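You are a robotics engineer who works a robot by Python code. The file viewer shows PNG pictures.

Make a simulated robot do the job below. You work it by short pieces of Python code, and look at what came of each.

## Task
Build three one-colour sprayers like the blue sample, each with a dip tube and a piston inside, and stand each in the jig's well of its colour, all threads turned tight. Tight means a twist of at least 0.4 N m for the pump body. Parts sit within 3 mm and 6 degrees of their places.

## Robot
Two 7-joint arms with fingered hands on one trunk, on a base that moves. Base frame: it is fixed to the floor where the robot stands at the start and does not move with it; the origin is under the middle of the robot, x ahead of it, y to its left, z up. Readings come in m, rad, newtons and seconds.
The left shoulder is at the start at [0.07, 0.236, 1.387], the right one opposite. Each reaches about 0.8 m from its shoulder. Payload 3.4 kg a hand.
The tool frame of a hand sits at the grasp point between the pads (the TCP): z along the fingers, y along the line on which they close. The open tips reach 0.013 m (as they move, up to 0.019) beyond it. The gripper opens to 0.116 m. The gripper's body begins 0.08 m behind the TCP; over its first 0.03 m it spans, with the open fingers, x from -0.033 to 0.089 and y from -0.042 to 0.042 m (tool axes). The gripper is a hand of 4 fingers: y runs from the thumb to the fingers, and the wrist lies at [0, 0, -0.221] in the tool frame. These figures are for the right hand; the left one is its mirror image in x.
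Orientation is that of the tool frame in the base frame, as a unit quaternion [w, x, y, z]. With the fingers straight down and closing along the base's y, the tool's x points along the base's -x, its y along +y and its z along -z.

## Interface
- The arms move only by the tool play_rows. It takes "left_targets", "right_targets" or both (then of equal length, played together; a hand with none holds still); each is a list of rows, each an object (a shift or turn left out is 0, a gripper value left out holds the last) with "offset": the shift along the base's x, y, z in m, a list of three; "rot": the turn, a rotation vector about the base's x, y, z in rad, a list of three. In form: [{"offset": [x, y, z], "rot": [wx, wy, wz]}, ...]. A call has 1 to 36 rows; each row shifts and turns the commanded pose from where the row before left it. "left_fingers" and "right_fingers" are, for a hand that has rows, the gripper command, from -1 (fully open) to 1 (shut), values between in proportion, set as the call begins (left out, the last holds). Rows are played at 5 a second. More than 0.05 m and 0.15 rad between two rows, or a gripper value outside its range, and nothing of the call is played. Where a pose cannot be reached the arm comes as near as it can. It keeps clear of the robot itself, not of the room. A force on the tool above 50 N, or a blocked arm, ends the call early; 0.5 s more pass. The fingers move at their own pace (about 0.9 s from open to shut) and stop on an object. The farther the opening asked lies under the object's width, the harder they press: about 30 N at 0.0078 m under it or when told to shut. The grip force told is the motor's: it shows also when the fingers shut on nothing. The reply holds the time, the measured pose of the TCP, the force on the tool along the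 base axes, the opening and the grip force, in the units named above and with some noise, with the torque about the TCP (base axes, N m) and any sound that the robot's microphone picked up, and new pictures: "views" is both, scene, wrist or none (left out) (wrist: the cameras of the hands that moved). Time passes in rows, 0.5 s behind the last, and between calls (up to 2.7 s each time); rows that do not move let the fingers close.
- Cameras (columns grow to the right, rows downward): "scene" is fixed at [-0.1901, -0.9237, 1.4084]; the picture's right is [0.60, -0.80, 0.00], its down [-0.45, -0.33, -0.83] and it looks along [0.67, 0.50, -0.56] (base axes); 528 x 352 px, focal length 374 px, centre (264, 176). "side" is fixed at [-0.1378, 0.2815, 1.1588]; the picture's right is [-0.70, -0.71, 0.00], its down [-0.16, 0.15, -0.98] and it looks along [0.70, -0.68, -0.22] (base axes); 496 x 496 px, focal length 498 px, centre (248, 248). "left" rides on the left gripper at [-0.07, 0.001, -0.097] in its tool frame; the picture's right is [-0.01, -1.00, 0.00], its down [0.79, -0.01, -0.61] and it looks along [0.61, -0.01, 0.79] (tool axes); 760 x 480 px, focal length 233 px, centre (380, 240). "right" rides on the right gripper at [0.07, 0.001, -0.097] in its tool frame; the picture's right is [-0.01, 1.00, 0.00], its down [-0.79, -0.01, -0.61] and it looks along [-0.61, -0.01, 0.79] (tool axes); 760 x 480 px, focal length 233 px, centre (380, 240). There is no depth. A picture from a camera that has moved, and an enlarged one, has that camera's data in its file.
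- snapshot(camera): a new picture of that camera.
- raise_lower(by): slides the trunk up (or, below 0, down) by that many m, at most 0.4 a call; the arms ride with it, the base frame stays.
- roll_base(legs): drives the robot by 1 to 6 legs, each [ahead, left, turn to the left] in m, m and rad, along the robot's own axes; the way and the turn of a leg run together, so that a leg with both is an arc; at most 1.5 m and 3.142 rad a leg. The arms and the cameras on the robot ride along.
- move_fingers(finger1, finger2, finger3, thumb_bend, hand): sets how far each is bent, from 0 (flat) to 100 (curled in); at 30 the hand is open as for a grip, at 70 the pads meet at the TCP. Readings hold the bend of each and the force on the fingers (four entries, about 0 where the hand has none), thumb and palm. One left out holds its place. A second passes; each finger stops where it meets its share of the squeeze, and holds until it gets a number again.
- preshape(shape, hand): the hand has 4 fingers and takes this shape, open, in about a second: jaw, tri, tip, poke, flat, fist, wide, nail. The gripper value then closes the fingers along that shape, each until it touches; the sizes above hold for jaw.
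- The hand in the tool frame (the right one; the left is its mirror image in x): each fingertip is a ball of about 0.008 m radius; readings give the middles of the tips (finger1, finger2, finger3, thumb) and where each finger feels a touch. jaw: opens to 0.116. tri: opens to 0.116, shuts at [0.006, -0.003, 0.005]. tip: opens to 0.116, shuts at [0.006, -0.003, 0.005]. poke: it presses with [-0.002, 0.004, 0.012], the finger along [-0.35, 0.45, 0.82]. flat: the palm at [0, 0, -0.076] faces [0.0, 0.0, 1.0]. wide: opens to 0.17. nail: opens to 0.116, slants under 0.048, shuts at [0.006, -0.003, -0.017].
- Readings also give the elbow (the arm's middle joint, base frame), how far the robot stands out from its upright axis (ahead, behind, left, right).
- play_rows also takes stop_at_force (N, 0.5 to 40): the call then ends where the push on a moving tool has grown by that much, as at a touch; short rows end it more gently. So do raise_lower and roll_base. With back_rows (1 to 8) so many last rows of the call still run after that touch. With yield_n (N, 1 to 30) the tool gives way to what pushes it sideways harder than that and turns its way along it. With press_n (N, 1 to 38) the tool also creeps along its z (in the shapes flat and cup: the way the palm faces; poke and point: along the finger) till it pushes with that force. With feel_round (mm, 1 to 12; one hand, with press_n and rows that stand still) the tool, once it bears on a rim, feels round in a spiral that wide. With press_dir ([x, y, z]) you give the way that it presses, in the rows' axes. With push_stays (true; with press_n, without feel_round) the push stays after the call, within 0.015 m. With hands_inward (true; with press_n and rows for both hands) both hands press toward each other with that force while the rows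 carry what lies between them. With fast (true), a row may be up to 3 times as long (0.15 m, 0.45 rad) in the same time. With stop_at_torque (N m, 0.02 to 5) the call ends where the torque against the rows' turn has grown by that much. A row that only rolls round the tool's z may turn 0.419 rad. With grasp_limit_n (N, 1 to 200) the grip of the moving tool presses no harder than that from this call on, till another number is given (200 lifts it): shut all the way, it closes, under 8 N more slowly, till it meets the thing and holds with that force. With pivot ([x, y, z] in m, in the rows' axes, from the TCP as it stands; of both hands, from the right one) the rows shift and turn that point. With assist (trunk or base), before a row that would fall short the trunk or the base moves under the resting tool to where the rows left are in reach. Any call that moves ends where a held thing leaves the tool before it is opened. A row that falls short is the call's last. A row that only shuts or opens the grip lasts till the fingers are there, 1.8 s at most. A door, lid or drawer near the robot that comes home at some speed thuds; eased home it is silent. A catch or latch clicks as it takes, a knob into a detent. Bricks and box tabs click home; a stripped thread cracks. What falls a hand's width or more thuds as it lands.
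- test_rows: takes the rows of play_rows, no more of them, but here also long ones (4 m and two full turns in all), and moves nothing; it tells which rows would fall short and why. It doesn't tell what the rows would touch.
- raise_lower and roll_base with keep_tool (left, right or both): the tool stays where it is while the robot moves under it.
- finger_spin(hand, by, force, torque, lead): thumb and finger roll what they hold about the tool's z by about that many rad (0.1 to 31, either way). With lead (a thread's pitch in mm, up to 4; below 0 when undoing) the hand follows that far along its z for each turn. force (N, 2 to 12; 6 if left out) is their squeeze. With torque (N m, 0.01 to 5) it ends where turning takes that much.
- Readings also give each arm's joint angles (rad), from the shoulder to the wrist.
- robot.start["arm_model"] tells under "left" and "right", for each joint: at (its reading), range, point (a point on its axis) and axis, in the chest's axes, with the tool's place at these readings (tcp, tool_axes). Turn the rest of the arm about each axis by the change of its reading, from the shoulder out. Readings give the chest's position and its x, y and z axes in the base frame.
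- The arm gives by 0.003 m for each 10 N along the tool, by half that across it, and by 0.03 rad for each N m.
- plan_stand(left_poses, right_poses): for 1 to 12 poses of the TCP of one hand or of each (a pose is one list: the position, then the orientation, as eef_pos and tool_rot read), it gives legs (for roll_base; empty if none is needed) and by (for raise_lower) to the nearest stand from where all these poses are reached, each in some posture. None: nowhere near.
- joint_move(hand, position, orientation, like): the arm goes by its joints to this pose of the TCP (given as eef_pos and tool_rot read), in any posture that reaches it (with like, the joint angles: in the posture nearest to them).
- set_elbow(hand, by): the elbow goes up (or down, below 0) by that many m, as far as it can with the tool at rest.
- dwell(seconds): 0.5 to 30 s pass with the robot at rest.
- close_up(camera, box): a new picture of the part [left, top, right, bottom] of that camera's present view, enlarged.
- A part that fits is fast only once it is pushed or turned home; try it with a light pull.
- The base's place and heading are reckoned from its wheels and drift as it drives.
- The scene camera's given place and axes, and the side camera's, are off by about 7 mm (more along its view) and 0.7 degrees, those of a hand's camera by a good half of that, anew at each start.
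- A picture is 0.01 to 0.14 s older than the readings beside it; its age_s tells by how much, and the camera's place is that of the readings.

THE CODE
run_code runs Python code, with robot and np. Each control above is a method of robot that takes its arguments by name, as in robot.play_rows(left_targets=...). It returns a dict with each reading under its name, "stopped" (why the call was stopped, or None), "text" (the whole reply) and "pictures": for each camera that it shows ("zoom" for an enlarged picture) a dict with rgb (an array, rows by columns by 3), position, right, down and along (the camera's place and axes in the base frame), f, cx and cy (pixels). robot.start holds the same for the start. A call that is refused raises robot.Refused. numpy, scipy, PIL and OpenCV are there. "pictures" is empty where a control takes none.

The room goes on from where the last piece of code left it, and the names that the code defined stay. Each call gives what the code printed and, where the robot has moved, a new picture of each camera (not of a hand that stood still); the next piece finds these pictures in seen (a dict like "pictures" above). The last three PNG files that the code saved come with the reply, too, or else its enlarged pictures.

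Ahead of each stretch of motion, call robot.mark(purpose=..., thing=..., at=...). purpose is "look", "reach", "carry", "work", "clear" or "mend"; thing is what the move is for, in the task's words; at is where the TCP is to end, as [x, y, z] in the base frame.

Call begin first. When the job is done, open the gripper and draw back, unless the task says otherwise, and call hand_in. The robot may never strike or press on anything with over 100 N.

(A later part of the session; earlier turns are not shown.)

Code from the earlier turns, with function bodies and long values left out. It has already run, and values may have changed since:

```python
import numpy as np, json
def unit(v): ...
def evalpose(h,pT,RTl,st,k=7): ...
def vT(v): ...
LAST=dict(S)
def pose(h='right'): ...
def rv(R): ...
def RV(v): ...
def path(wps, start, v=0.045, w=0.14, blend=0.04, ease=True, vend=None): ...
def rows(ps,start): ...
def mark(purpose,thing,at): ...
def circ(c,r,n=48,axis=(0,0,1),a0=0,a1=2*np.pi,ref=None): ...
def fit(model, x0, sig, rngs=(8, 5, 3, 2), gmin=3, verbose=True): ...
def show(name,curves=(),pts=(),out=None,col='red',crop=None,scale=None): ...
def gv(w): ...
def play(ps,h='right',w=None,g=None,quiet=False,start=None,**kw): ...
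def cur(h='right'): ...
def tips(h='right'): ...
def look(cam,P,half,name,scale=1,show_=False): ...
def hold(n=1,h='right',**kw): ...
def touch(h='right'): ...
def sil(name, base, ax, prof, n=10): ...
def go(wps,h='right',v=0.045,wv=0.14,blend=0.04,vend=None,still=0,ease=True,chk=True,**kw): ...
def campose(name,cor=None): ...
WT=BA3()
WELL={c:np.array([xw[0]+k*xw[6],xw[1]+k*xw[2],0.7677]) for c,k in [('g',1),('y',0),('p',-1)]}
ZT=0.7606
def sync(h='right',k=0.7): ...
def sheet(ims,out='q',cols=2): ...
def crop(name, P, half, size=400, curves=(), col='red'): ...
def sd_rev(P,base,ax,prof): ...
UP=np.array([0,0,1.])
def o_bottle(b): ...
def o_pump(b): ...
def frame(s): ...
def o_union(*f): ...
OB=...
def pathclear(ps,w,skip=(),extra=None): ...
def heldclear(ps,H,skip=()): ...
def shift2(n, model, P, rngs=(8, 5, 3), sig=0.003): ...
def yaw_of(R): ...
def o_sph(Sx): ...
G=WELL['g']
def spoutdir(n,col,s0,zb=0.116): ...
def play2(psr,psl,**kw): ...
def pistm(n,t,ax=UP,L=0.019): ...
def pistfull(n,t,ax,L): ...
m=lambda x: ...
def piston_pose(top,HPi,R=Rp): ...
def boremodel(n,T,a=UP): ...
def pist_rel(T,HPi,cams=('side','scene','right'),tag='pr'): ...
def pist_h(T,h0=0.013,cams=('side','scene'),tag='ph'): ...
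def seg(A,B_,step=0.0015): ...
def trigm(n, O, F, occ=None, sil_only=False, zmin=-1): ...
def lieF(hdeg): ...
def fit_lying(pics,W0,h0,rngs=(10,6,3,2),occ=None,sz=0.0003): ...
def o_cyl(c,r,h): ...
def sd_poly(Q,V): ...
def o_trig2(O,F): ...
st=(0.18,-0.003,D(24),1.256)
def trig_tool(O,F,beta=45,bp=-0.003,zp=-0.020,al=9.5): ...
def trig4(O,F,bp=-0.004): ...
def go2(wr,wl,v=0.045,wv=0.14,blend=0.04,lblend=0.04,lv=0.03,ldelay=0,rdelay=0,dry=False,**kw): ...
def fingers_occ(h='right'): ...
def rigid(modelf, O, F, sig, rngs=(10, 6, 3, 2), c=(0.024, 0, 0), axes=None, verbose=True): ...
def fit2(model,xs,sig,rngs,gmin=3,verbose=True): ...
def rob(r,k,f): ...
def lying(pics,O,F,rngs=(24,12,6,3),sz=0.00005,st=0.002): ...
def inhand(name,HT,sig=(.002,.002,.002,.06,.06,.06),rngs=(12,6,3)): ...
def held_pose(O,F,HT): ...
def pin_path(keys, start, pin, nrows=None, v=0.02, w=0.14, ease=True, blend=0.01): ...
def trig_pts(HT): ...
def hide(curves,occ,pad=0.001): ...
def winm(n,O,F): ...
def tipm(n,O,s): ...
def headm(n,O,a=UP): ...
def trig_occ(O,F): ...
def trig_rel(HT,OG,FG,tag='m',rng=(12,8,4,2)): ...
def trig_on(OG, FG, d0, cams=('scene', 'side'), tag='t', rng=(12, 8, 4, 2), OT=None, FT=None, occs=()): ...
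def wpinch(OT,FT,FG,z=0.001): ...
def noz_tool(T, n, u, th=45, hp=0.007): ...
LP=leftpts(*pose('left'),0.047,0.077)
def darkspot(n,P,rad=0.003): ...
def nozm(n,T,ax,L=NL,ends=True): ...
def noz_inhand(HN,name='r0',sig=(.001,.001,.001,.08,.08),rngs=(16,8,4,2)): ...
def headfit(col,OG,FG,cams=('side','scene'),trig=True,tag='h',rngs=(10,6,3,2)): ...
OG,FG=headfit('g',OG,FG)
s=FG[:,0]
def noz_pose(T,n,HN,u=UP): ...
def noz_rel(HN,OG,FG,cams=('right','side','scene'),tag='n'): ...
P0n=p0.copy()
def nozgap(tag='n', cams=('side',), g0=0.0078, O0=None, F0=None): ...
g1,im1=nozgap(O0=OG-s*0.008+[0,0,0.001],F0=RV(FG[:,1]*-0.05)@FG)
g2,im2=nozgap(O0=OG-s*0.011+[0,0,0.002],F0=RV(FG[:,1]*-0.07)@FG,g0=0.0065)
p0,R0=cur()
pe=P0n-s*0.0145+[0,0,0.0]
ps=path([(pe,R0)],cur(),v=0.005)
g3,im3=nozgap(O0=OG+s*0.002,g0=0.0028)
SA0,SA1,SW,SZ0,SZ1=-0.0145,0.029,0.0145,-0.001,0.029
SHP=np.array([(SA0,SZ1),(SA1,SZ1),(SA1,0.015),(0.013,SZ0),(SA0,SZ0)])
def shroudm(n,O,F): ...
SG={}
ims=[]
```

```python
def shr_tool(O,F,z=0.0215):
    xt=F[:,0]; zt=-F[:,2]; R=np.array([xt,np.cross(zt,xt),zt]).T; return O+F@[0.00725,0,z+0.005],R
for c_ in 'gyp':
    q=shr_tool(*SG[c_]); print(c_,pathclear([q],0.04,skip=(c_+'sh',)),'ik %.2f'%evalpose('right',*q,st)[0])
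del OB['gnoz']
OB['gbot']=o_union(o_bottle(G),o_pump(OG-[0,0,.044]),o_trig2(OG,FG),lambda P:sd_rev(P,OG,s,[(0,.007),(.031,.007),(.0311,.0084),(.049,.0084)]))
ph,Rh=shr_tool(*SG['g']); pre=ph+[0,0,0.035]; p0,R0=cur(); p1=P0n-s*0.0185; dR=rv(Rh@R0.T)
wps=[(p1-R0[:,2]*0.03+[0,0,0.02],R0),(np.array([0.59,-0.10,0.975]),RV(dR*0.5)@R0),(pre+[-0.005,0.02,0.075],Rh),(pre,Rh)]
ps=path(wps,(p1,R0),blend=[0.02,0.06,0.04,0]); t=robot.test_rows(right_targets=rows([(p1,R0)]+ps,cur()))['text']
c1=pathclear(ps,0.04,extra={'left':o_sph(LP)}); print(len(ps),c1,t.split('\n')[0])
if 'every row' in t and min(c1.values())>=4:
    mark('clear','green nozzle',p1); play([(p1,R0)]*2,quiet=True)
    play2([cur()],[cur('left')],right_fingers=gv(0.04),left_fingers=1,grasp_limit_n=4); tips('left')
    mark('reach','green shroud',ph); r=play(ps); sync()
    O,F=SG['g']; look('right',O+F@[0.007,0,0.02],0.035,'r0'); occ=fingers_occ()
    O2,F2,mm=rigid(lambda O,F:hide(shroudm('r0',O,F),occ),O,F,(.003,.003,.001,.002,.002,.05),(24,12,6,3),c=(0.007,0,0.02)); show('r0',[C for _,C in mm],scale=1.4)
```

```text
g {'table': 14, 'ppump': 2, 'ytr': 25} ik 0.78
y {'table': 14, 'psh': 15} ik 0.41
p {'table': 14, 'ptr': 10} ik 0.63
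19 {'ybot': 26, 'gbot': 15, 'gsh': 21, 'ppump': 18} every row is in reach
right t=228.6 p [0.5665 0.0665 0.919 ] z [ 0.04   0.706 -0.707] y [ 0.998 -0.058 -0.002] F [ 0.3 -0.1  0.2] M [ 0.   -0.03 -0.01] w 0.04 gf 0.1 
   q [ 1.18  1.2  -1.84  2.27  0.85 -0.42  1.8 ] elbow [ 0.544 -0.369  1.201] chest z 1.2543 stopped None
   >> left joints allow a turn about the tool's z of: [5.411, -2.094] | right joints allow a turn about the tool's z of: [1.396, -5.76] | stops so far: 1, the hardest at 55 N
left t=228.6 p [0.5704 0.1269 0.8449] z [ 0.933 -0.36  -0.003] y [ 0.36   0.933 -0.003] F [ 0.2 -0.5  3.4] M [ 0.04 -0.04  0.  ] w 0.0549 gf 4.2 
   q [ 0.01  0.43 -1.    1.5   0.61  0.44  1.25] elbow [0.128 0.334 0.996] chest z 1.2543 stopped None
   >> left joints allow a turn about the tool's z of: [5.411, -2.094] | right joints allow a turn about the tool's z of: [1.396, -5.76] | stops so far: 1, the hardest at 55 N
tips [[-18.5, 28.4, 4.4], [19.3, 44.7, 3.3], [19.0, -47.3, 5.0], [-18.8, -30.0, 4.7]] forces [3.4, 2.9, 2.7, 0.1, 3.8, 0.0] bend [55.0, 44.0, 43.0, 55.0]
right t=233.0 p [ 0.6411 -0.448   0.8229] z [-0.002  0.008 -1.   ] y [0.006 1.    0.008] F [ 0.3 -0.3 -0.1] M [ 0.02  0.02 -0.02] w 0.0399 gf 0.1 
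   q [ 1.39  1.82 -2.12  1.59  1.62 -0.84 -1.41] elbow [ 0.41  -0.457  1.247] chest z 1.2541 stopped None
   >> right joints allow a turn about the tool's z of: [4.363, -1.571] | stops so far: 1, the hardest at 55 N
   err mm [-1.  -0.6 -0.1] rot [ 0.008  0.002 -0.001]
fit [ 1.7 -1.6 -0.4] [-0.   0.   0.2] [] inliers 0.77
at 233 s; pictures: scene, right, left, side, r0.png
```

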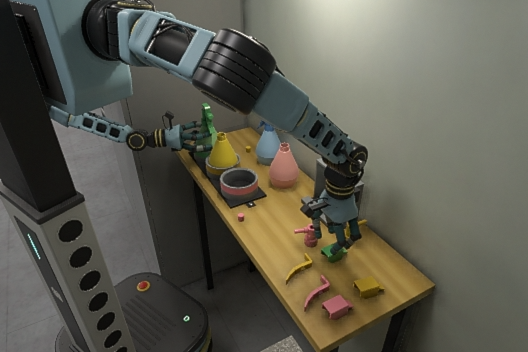

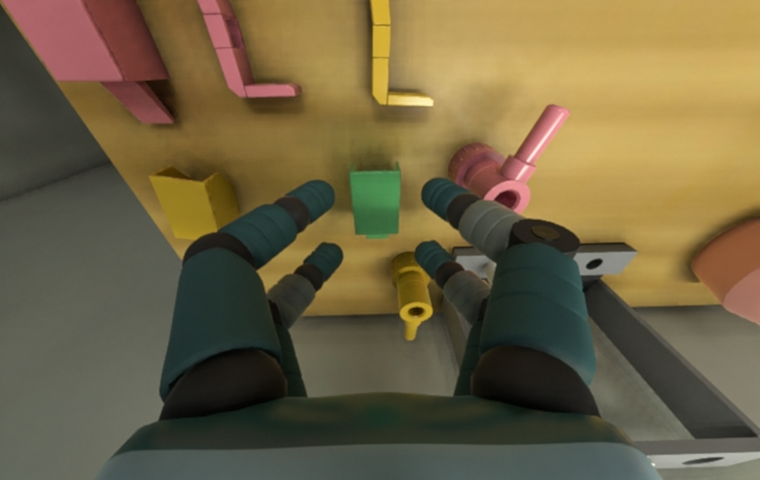

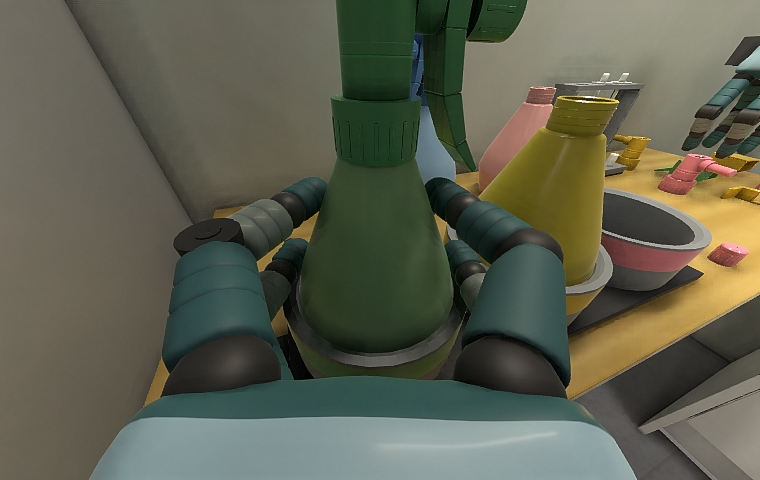

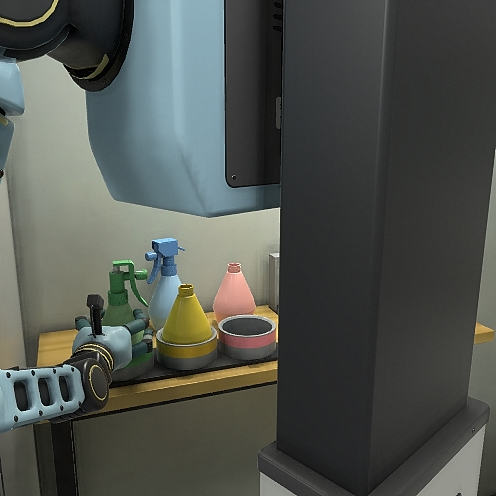

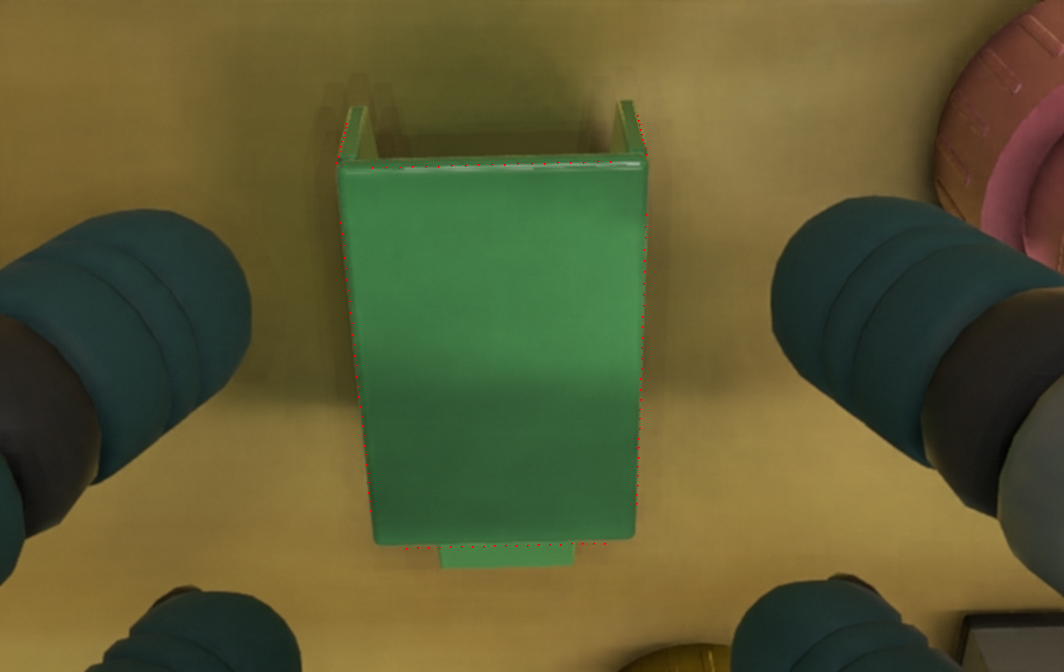

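```python
O2=O2+F2[:,0]*0.0005; O2[2]=ZT+0.001
ph,Rh=shr_tool(O2,F2,0.022); ph=ph+[0,-0.0007,0]; print(pathclear([(ph,Rh)],0.035,skip=('gsh',)))
r=go([(ph+[0,0,0.02],Rh),(ph,Rh)],v=0.014,blend=0.008,w=0.035); sync()
look('right',O2+F2@[0.007,0,0.02],0.035,'r0'); occ=fingers_occ()
O3,F3,mm=rigid(lambda O,F:hide(shroudm('r0',O,F),occ),O2,F2,(.003,.003,.0007,.002,.002,.05),(16,8,4,2),c=(0.007,0,0.02)); show('r0',[C for _,C in mm],scale=1.4)
p,R=cur(); print('tips in shroud frame',np.round(1000*((p+np.array(LAST['right_fingertips'])@R.T)-O3)@F3,1).tolist())
look('scene',O2+F2@[0.007,0.02,0.03],0.06,'c0',show_=True)
```

```text
{'table': 14, 'ppump': 5, 'ytr': 26}
right t=234.6 p [ 0.6434 -0.4507  0.7882] z [-0.002  0.008 -1.   ] y [0.006 1.    0.008] F [ 0.2 -1.  -0.2] M [-0.03  0.01  0.  ] w 0.0365 gf 0.1 
   q [ 1.3   1.68 -2.2   1.47  1.75 -0.69 -1.46] elbow [ 0.443 -0.441  1.239] chest z 1.2557 stopped None
   >> right joints allow a turn about the tool's z of: [4.363, -1.396] | stops so far: 1, the hardest at 55 N
   err mm [ 0.  -1.1 -0.4] rot [ 0.008  0.001 -0.005]
fit [-1.1  0.6 -0.4] [-0.  -0.   0.3] [] inliers 0.71
tips in shroud frame [[25.1, -24.1, 22.5], [-13.1, -24.5, 23.4], [-12.9, 28.7, 23.7], [25.3, 28.2, 22.9]]
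at 235 s; pictures: scene, right, left, side, r0.png, c0.png
```

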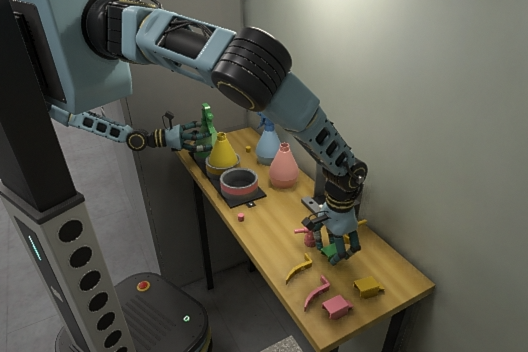

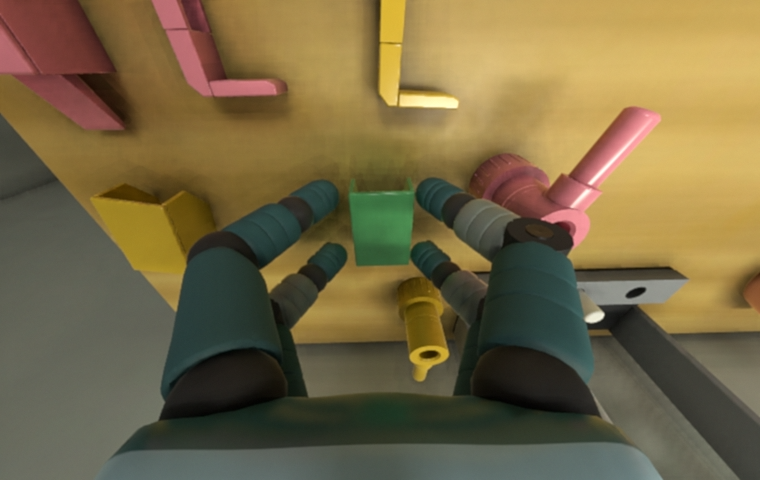

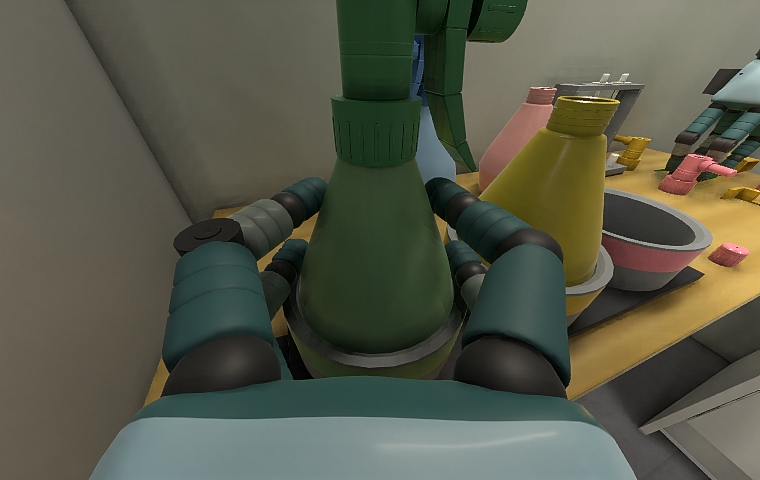

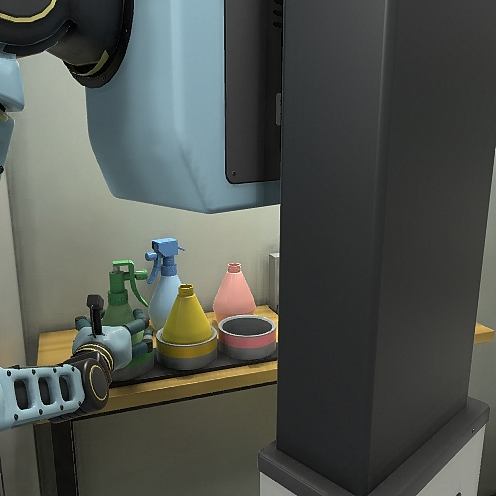

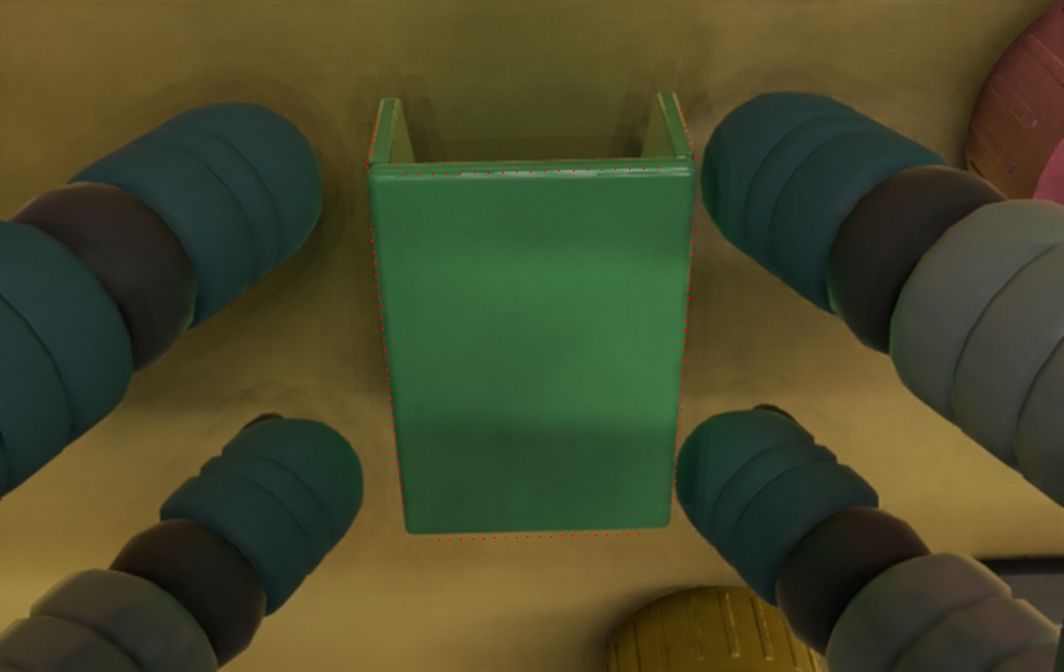

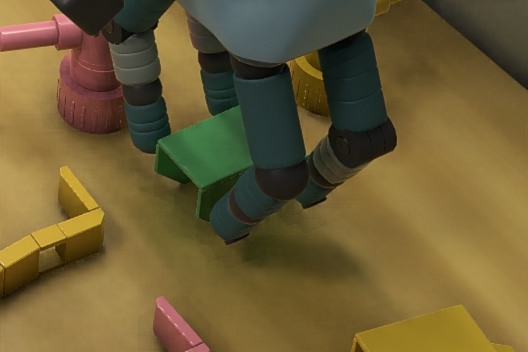

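```python
O3=O3+F3[:,0]*0.0008; ph,Rh=shr_tool(O3,F3,0.0215); p0,R0=cur(); print(1000*(ph-p0))
play([(ph,R0)],quiet=True); hold(2,g=1,grasp_limit_n=9); tips(); touch()
p0,R0=cur(); HS=(R0.T@(O3-p0),R0.T@F3); mark('carry','green shroud',shr_tool(OG,FG)[0])
r=go([(p0+[0,-0.003,0.05],R0)],v=0.03); sync(); tips(); touch()
def shr_inhand(HS,name='r0'):
    p,R=cur(); O=p+R@HS[0]; F=R@HS[1]; look('right',O+F@[0.007,0,0.02],0.035,name); occ=fingers_occ()
    O,F,mm=rigid(lambda O,F:hide(shroudm(name,O,F),occ,-0.001),O,F,(.001,.002,.0007,.02,.01,.03),(6,4,2),c=(0.007,0,0.02),axes=F); show(name,[C for _,C in mm],scale=1.4); return R.T@(O-p),R.T@F
HS=shr_inhand(HS); print(HS)
```

```text
[-1.9193  2.0037 -0.6301]
right t=237.0 p [ 0.6436 -0.4474  0.7881] z [ 0.     0.008 -1.   ] y [0.004 1.    0.008] F [-0.3  1.1 -0.6] M [ 0.04  0.02 -0.03] w 0.0261 gf 9.1 
   q [ 1.3   1.68 -2.2   1.48  1.74 -0.69 -1.44] elbow [ 0.444 -0.447  1.24 ] chest z 1.2556 stopped None
   >> right joints allow a turn about the tool's z of: [4.363, -1.571] | stops so far: 1, the hardest at 55 N
   err mm [2.1 0.9 0.4] rot [ 0.006 -0.001 -0.001]
tips [[18.7, 20.6, 4.1], [-18.9, 19.9, 3.9], [-19.0, -19.5, 4.2], [19.5, -21.4, 4.1]] forces [8.0, 7.3, 7.8, 0.0, 7.5, 0.0] bend [62.0, 62.0, 62.0, 61.0]
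{'right_touch': [[0.019, 0.0139, 0.0043], [-0.0192, 0.0155, 0.0039], [-0.0186, -0.0151, 0.0039], [0.0191, -0.0149, 0.0032]]}
right t=238.4 p [ 0.64   -0.4513  0.8362] z [-0.001  0.006 -1.   ] y [0.004 1.    0.006] F [ 0.7 -0.7 -0.3] M [ 0.02  0.02 -0.01] w 0.0261 gf 8.9 
   q [ 1.32  1.84 -2.04  1.61  1.64 -0.86 -1.42] elbow [ 0.406 -0.456  1.259] chest z 1.2556 stopped None
   >> right joints allow a turn about the tool's z of: [4.363, -1.571] | stops so far: 1, the hardest at 55 N
   err mm [-1.5  0.  -1.5] rot [ 0.003  0.001 -0.001]
tips [[18.7, 20.6, 4.1], [-18.9, 19.9, 3.9], [-19.0, -19.5, 4.2], [19.5, -21.4, 4.1]] forces [8.0, 7.4, 7.8, 0.0, 7.6, 0.1] bend [62.0, 62.0, 62.0, 61.0]
{'right_touch': [[0.0191, 0.014, 0.0044], [-0.0183, 0.0155, 0.0041], [-0.0182, -0.0148, 0.0041], [0.0183, -0.0152, 0.0043]]}
fit [-0.4  0.1  0.2] [0.  0.2 0.1] [] inliers 0.82
(array([-0.0078, -0.0001,  0.0262]), array([[ 1.    , -0.0086,  0.0041],
       [-0.0086, -1.    ,  0.0031],
       [ 0.004 , -0.0031, -1.    ]]))
at 238 s; pictures: scene, right, side, r0.png
```

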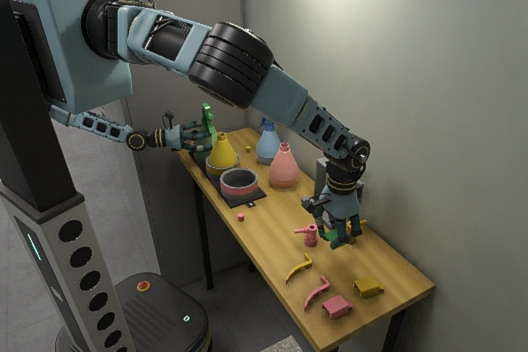

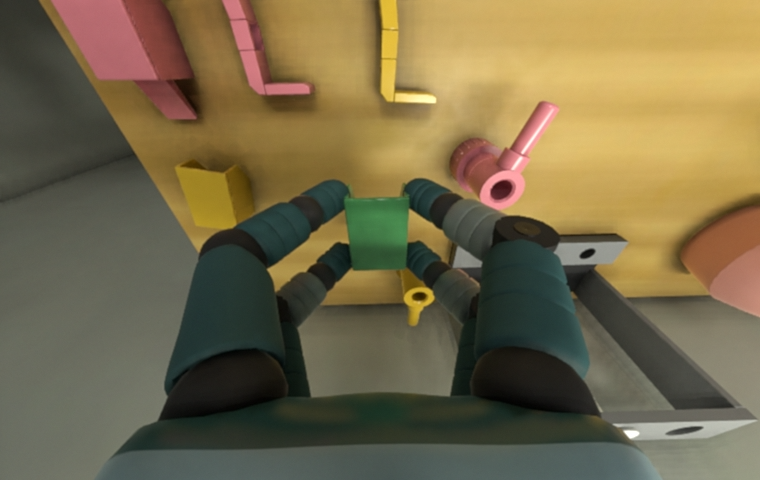

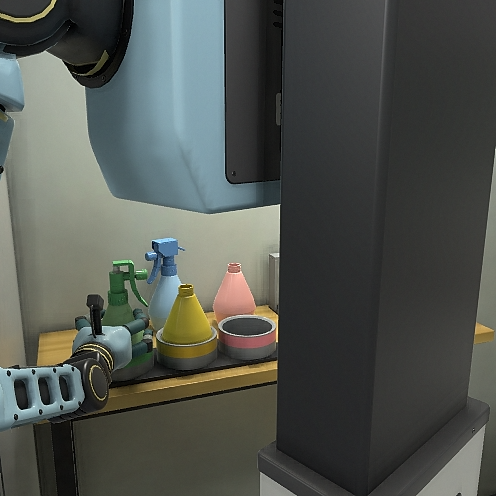

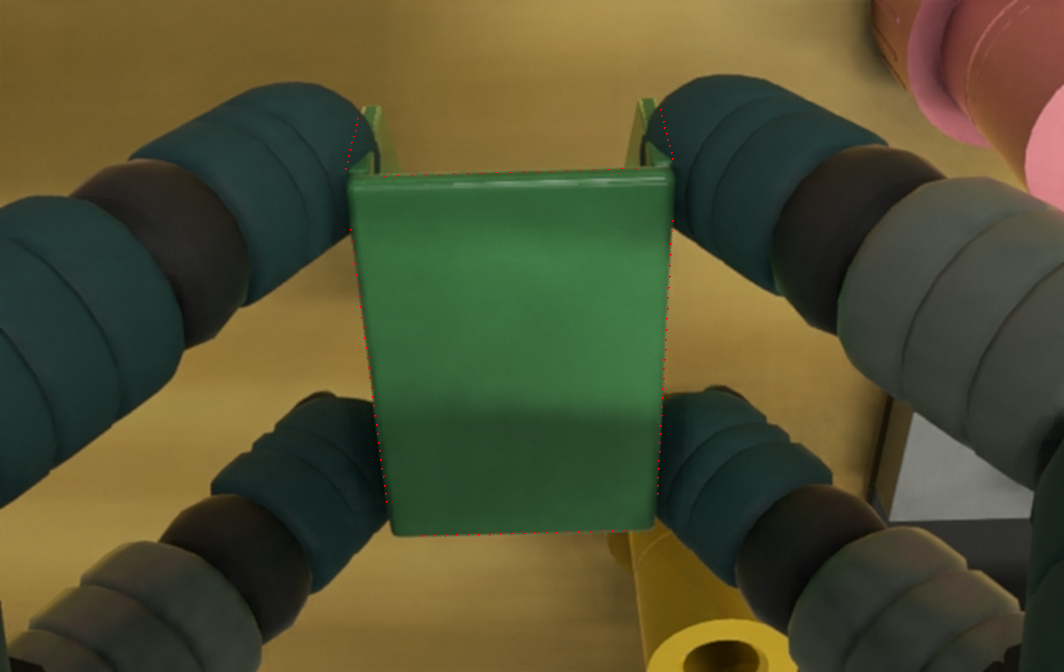

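```python
def headfit(col,OG,FG,cams=('side','scene'),noz=False,tag='h',rngs=(10,6,3,2)):
    occ=np.concatenate([fingers_occ(h) for h in ('right','left')]); pics=[]
    for cam in cams: look(cam,OG+FG[:,0]*0.012-[0,0,0.012],0.05,tag+cam); pics.append(tag+cam)
    def mod(O,F):
        out=[]; nz=np.array([[*(O+F[:,0]*a),0.008] for a in(0.035,0.04,0.045)])
        for n in pics:
            b=O-F[:,2]*0.044; own=hide(headm(n,O,F[:,2])[:3]+sil(n,b,F[:,2],[(0.001,0.0163),(0.021,0.0163)],8),trig_occ(O,F))+trigm(n,O,F)
            out+=(hide(own,nz)+nozm(n,O+F[:,0]*0.049,-F[:,0])) if noz else own+sil(n,O,F[:,0],[(0.031,0.005),(0.0435,0.005)],8)+[(n,circ(O+F[:,0]*0.0437,0.0047,12,F[:,0],-0.9,0.9,campose(n)[0]-O))]
        return hide(out,occ)
    O,F,mm=rigid(mod,OG,FG,(.003,.003,.002,.01,.01,.06),rngs,c=(0,0,0))
    print('head rel well',np.round(1000*(O-WELL[col]),1),'axis',np.round(F[:,2],3),'spout %.1f'%np.degrees(np.arctan2(F[1,0],F[0,0])))
    sheet([crop(n,O+F[:,0]*0.012-[0,0,0.012],0.05,530,[C for k,C in mm if k==n]) for n in pics],'hq',3); return O,F
OG,FG=headfit('g',OG,FG,noz=True); FG=frame(FG[:,0]); s=FG[:,0]
pm,Rm=held_pose(OG+[0,0,0.013]-s*0.0005,FG,HS); p0,R0=cur(); dR=rv(Rm@R0.T); print(dR)
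SPT=np.array([[a,b,z] for a,z in np.r_[SHP,[(-0.035,0.004),(0,-0.001)]] for b in(-SW,SW)]); Hh=np.c_[HS[0]+SPT@HS[1].T,np.zeros(len(SPT))]
wps=[(np.array([0.62,-0.40,0.92]),RV(dR*0.1)@R0),(np.array([0.585,-0.05,1.005]),RV(dR*0.75)@R0),(pm+[0,0,0.045],Rm),(pm,Rm)]
ps=path(wps,cur(),blend=[0.05,0.05,0.018,0]); t=robot.test_rows(right_targets=rows(ps,cur()))['text']
c1=pathclear(ps,0.026,extra={'left':o_sph(LP)},skip=('gsh',)); c2=heldclear(ps,Hh,skip=('gsh',)); print(len(ps),c1,c2,t.split('\n')[0][:200])
if 'every row' in t and min(c1.values())>=3 and min(c2.values())>=3:
    r=go(wps,blend=[0.05,0.05,0.018,0]); sync(); tips(); del OB['gsh']
    c=OG+s*0.007+[0,0,0.012]
    for cam in('right','side','scene'): look(cam,c,0.04,'n'+cam)
    sheet([crop('n'+cam,c,0.04,530) for cam in('right','side','scene')],'q',3)
```

```text
fit [-0.5  1.   0.1] [-0.  -0.1  0.3] [] inliers 0.70
head rel well [ -0.6   0.1 161.2] axis [-0.023  0.001  1.   ] spout -92.1
[-0.0029  0.002   1.5298]
18 {'gbot': 8} {'gbot': 5} every row is in reach
right t=242.7 p [0.5707 0.121  0.9686] z [-0.004 -0.002 -1.   ] y [-0.999  0.042  0.004] F [-0.2 -0.4  0.3] M [-0.03  0.02  0.01] w 0.0262 gf 9.7 
   q [ 1.38  0.49 -1.58  1.87  1.39 -1.53 -1.29] elbow [ 0.614 -0.18   1.205] chest z 1.2557 stopped None
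   >> right joints allow a turn about the tool's z of: [4.363, -1.571] | stops so far: 1, the hardest at 55 N
   err mm [0.7 1.3 0.5] rot [0.002 0.001 0.002]
tips [[18.7, 20.6, 4.1], [-18.9, 19.9, 3.9], [-19.0, -19.5, 4.2], [18.4, -20.2, 3.7]] forces [7.9, 7.2, 7.6, 0.1, 7.6, 0.0] bend [62.0, 62.0, 62.0, 61.0]
at 243 s; pictures: scene, right, left, side, hq.png, q.png
```

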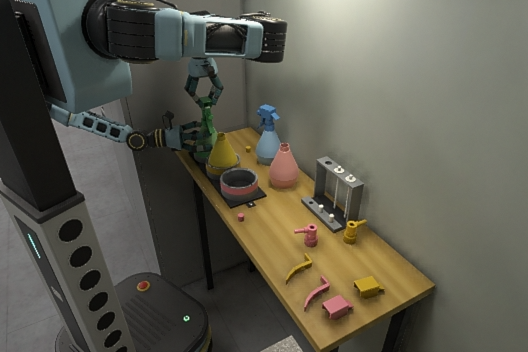

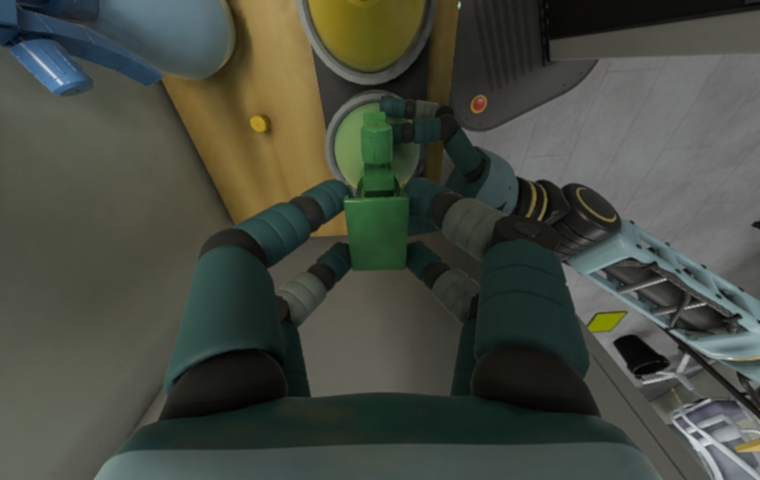

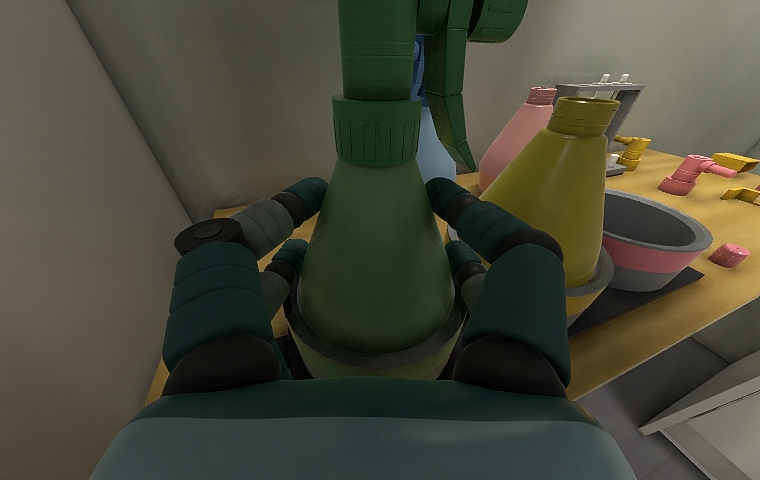

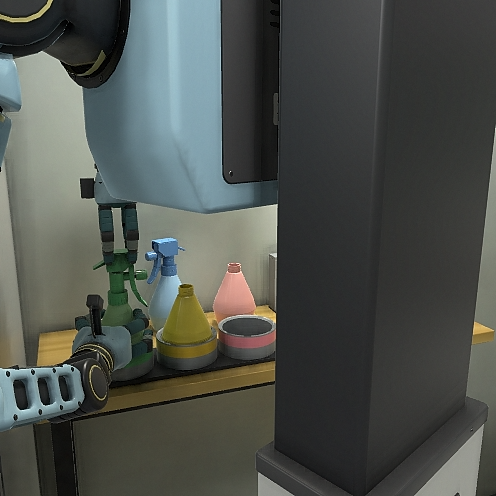

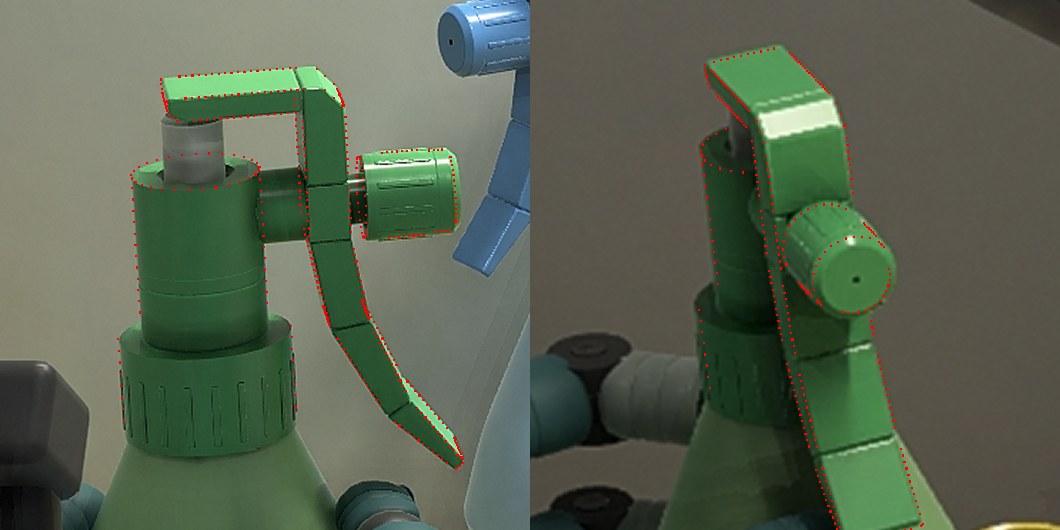

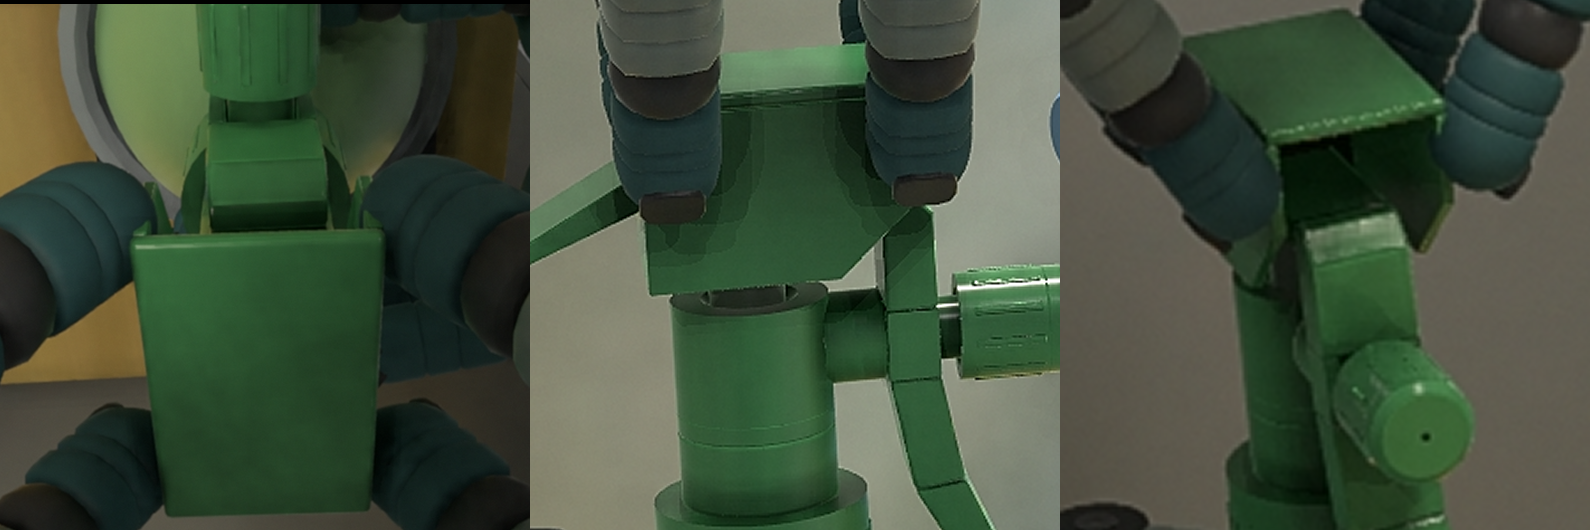

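```python
def shr_rel(HS,OG,FG,cams=('right','side','scene'),tag='n'):
    p,R=cur(); O=p+R@HS[0]; F=R@HS[1]; s=FG[:,0]; occ=fingers_occ(); A=[]; b=[]; ims=[]; c=OG+s*0.012+[0,0,0.008]
    so=np.array([[*(O+F@[a,l,z]),0.005] for a in np.linspace(-.0095,.024,8) for l in(-.0095,0,.0095) for z in np.linspace(0.004,0.024,5) if a-z<0.007])
    nz=np.array([[*(OG+s*a),0.008] for a in(0.035,0.04,0.045)])
    for cam in cams:
        n=tag+cam; look(cam,c,0.042,n); bb=OG-[0,0,0.044]
        if cam=='right': hm=nozm(n,OG+s*0.049,-s)
        else: hm=hide(sil(n,bb,UP,[(0.024,0.012),(0.051,0.012)],14)+[(n,circ(OG+[0,0,.008],0.012,16,UP,-1.2,1.2,campose(n)[0]-OG))],np.r_[so,trig_occ(OG,FG),nz])+nozm(n,OG+s*0.049,-s)
        hm=hide(hm,occ); sm=hide(shroudm(n,O,F),np.r_[occ,nz],0.0005)
        if sum(len(C) for _,C in sm)<10 or sum(len(C) for _,C in hm)<10: print(cam,'hidden'); continue
        rg=(20,10,5,2) if cam=='right' else (10,6,3,2)
        xa,e1,e2=shift2(n,lambda d:[(k,C+d) for k,C in hm],c,rngs=rg); xb=np.zeros(2) if cam=='right' else shift2(n,lambda d:[(k,C+d) for k,C in sm],c,rngs=(12,8,4,2))[0]
        A+=[e1,e2]; b+=[(O-OG)@e1+xb[0]-xa[0],(O-OG)@e2+xb[1]-xa[1]]; print(cam,'head',np.round(1000*xa,1),'shroud',np.round(1000*xb,1),'rel',np.round(1000*np.array(b[-2:]),1),np.round(FG.T@e1,2),np.round(FG.T@e2,2))
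        ims.append(crop(n,c,0.042,530,[C+e1*xa[0]+e2*xa[1] for _,C in hm]+[C+e1*xb[0]+e2*xb[1] for _,C in sm]))
    sheet(ims,'q',3); A=np.array(A); d=np.linalg.lstsq(A,np.array(b),rcond=None)[0]; print('shroud - home (forward,left,up)',np.round(1000*FG.T@d,1),'res',np.round(1000*(A@d-b),1),'turn',np.round(np.degrees(FG.T@rv(F@FG.T)),1)); return d
d=shr_rel(HS,OG,FG)
```

```text
right head [0.2 0.4] shroud [0. 0.] rel [0.2 6.7] [0.02 1.   0.  ] [-0.9   0.01  0.44]
side head [ 0.1 -0.3] shroud [0.7 0.9] rel [-0.8 14.2] [ 1.   -0.07  0.  ] [0.02 0.26 0.96]
scene head [-0.2  0.2] shroud [0.5 0.7] rel [ 0.7 13.3] [0.3  0.95 0.  ] [-0.38  0.12  0.92]
shroud - home (forward,left,up) [-0.6  0.6 14.4] res [ 0.3  0.1  0.3 -0.2 -0.3  0.2] turn [-0.  0.  0.]
at 243 s; pictures: q.png
```

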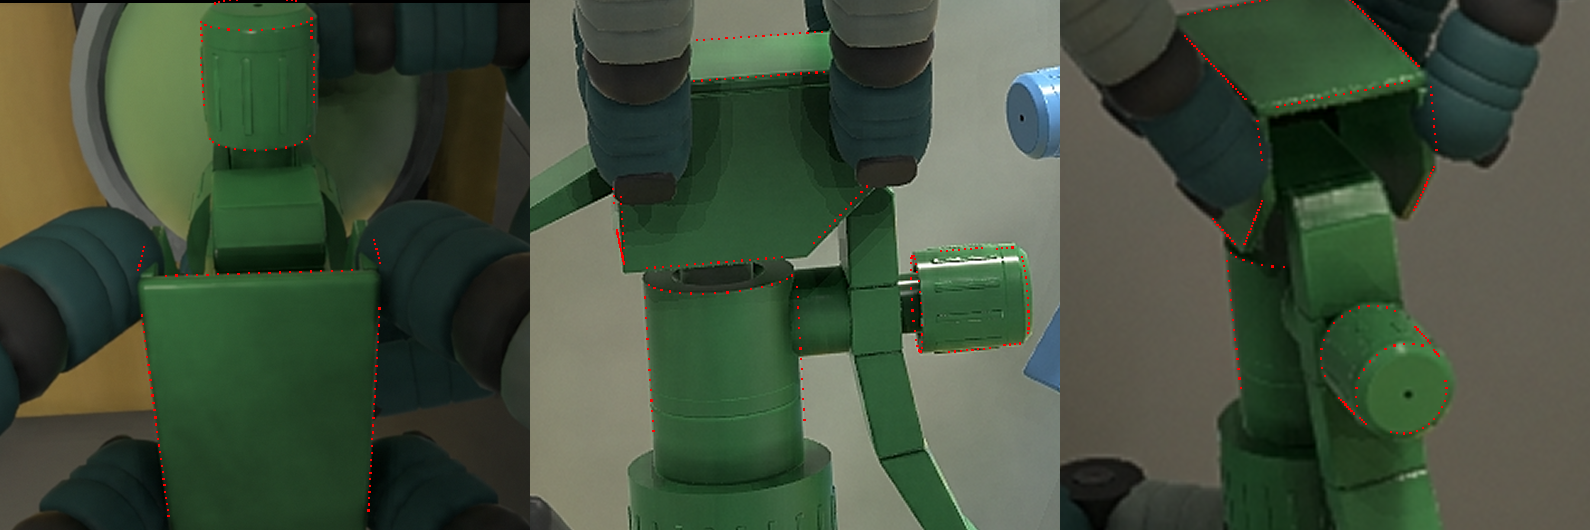

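```python
p0,R0=cur(); p1=p0+FG@[0.0003,-0.0005,0]; P0s=p0.copy()
ps=[(p1-[0,0,x],R0) for x in np.r_[0.002,np.arange(0.004,0.0181,0.002)]]
mark('work','green shroud',p1-[0,0,0.0144]); r=play(ps,stop_at_force=7); tips(); print('moved',np.round(1000*FG.T@(pose()[0]-p0),1),'left F',vT(LAST['left_wrist_force']))
sync(); d=shr_rel(HS,OG,FG)
```

```text
right t=244.5 p [0.5711 0.1202 0.9629] z [-0.005 -0.004 -1.   ] y [-0.999  0.044  0.005] F [-0.7 -0.1  0.9] M [-0.05  0.02 -0.01] w 0.0266 gf 9.1 
   q [ 1.37  0.49 -1.58  1.87  1.38 -1.52 -1.3 ] elbow [ 0.612 -0.184  1.204] chest z 1.2556 stopped stopped in row 6 (right hand): the force on the tool changed by as much as was asked; the commanded pose now lies on the row's line, as far along as the tool got
   >> right joints allow a turn about the tool's z of: [4.538, -1.571] | stops so far: 1, the hardest at 55 N | stopped in row 6 (right hand): the force on the tool changed by as much as was asked; the commanded pose now lies on the row's line, as far along as the tool got
tips [[19.1, 19.1, 3.9], [-18.9, 19.9, 3.9], [-19.0, -19.5, 4.2], [19.2, -20.6, 3.8]] forces [7.6, 7.8, 7.9, 0.0, 7.6, 0.0] bend [62.0, 62.0, 62.0, 61.0]
moved [ 0.4  0.7 -5.6] left F [ 1.7749 -1.2921  3.3   ]
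right head [0.8 1. ] shroud [0. 0.] rel [0.3 3.5] [0. 1. 0.] [-0.89  0.    0.45]
side head [-0.4 -0.3] shroud [0.8 0.9] rel [0.1 9. ] [ 1.   -0.07  0.  ] [0.02 0.26 0.96]
scene head [-0.2  0.7] shroud [0.  1.2] rel [1.  8.2] [0.3  0.95 0.  ] [-0.38  0.12  0.92]
shroud - home (forward,left,up) [0.4 0.6 9. ] res [ 0.3  0.2  0.3 -0.1 -0.3  0. ] turn [-0.1  0.   0. ]
at 245 s; pictures: scene, right, side, q.png
```

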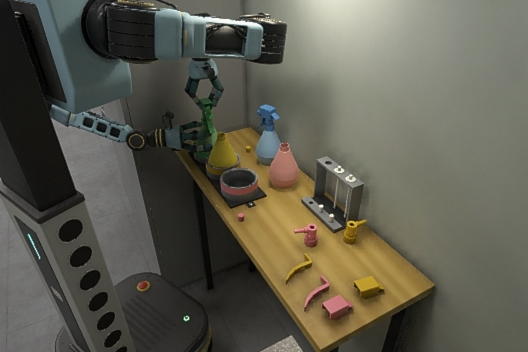

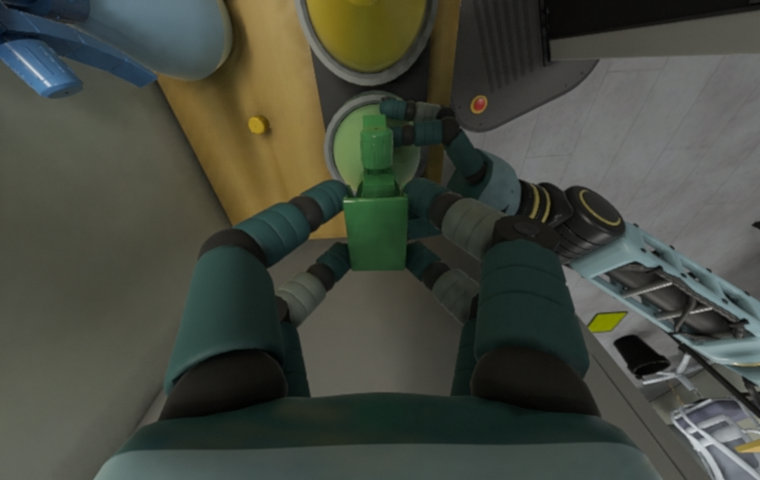

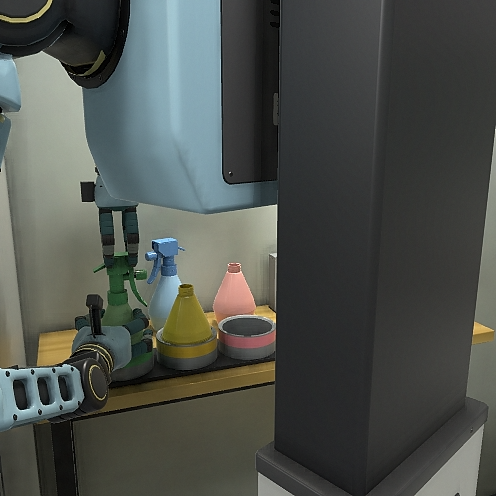

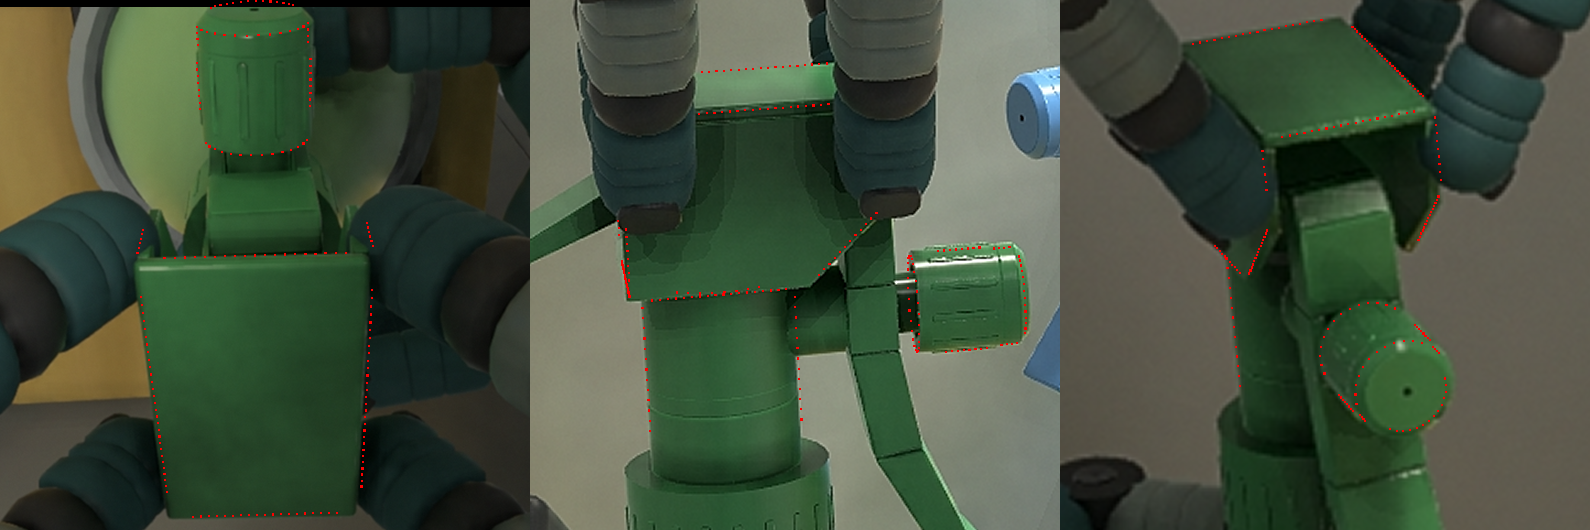

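```python
p0,R0=cur(); p1=p0+FG@[-0.0004,-0.001,0]
ps=[(p0+[0,0,0.001],R0),(p1+[0,0,0.001],R0),(p1+[0,0,0.0005],R0)]+[(p1-[0,0,x],R0) for x in np.arange(0.001,0.0131,0.002)]
r=play(ps,stop_at_force=7); tips(); print('moved',np.round(1000*FG.T@(pose()[0]-P0s),1),'left F',vT(LAST['left_wrist_force']))
sync(); d=shr_rel(HS,OG,FG)
```

```text
right t=246.5 p [0.5689 0.1194 0.963 ] z [-0.002 -0.003 -1.   ] y [-0.999  0.044  0.002] F [ 0.4 -0.4  1.6] M [ 0.   -0.03 -0.03] w 0.0272 gf 8.4 
   q [ 1.37  0.48 -1.58  1.87  1.37 -1.53 -1.29] elbow [ 0.61  -0.182  1.203] chest z 1.2558 stopped stopped in row 7 (right hand): the force on the tool changed by as much as was asked; the commanded pose now lies on the row's line, as far along as the tool got
   >> right joints allow a turn about the tool's z of: [4.538, -1.745] | stops so far: 1, the hardest at 55 N | stopped in row 7 (right hand): the force on the tool changed by as much as was asked; the commanded pose now lies on the row's line, as far along as the tool got
tips [[19.3, 20.1, 4.6], [-19.4, 20.9, 3.7], [-18.9, -18.7, 4.2], [19.3, -20.0, 4.2]] forces [7.9, 7.7, 8.6, 0.1, 7.4, 0.1] bend [62.0, 61.0, 62.0, 61.0]
moved [ 1.3 -1.5 -5.5] left F [-1.3731 -1.592   2.8   ]
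right head [ 0.8 -0.7] shroud [0. 0.] rel [-1.9  4.4] [0.04 1.   0.  ] [-0.89  0.04  0.46]
side head [-0.2 -0.3] shroud [-1.4  0.5] rel [-1.2  8.1] [ 1.   -0.07  0.  ] [0.02 0.26 0.96]
scene head [0.2 0.5] shroud [-0.4  1.5] rel [-1.7  8.2] [0.3  0.95 0.  ] [-0.38  0.12  0.92]
shroud - home (forward,left,up) [-0.9 -1.6  8.7] res [ 0.2  0.4  0.4 -0.1 -0.2 -0.1] turn [0.1 0.  0. ]
at 246 s; pictures: scene, left, side, q.png
```

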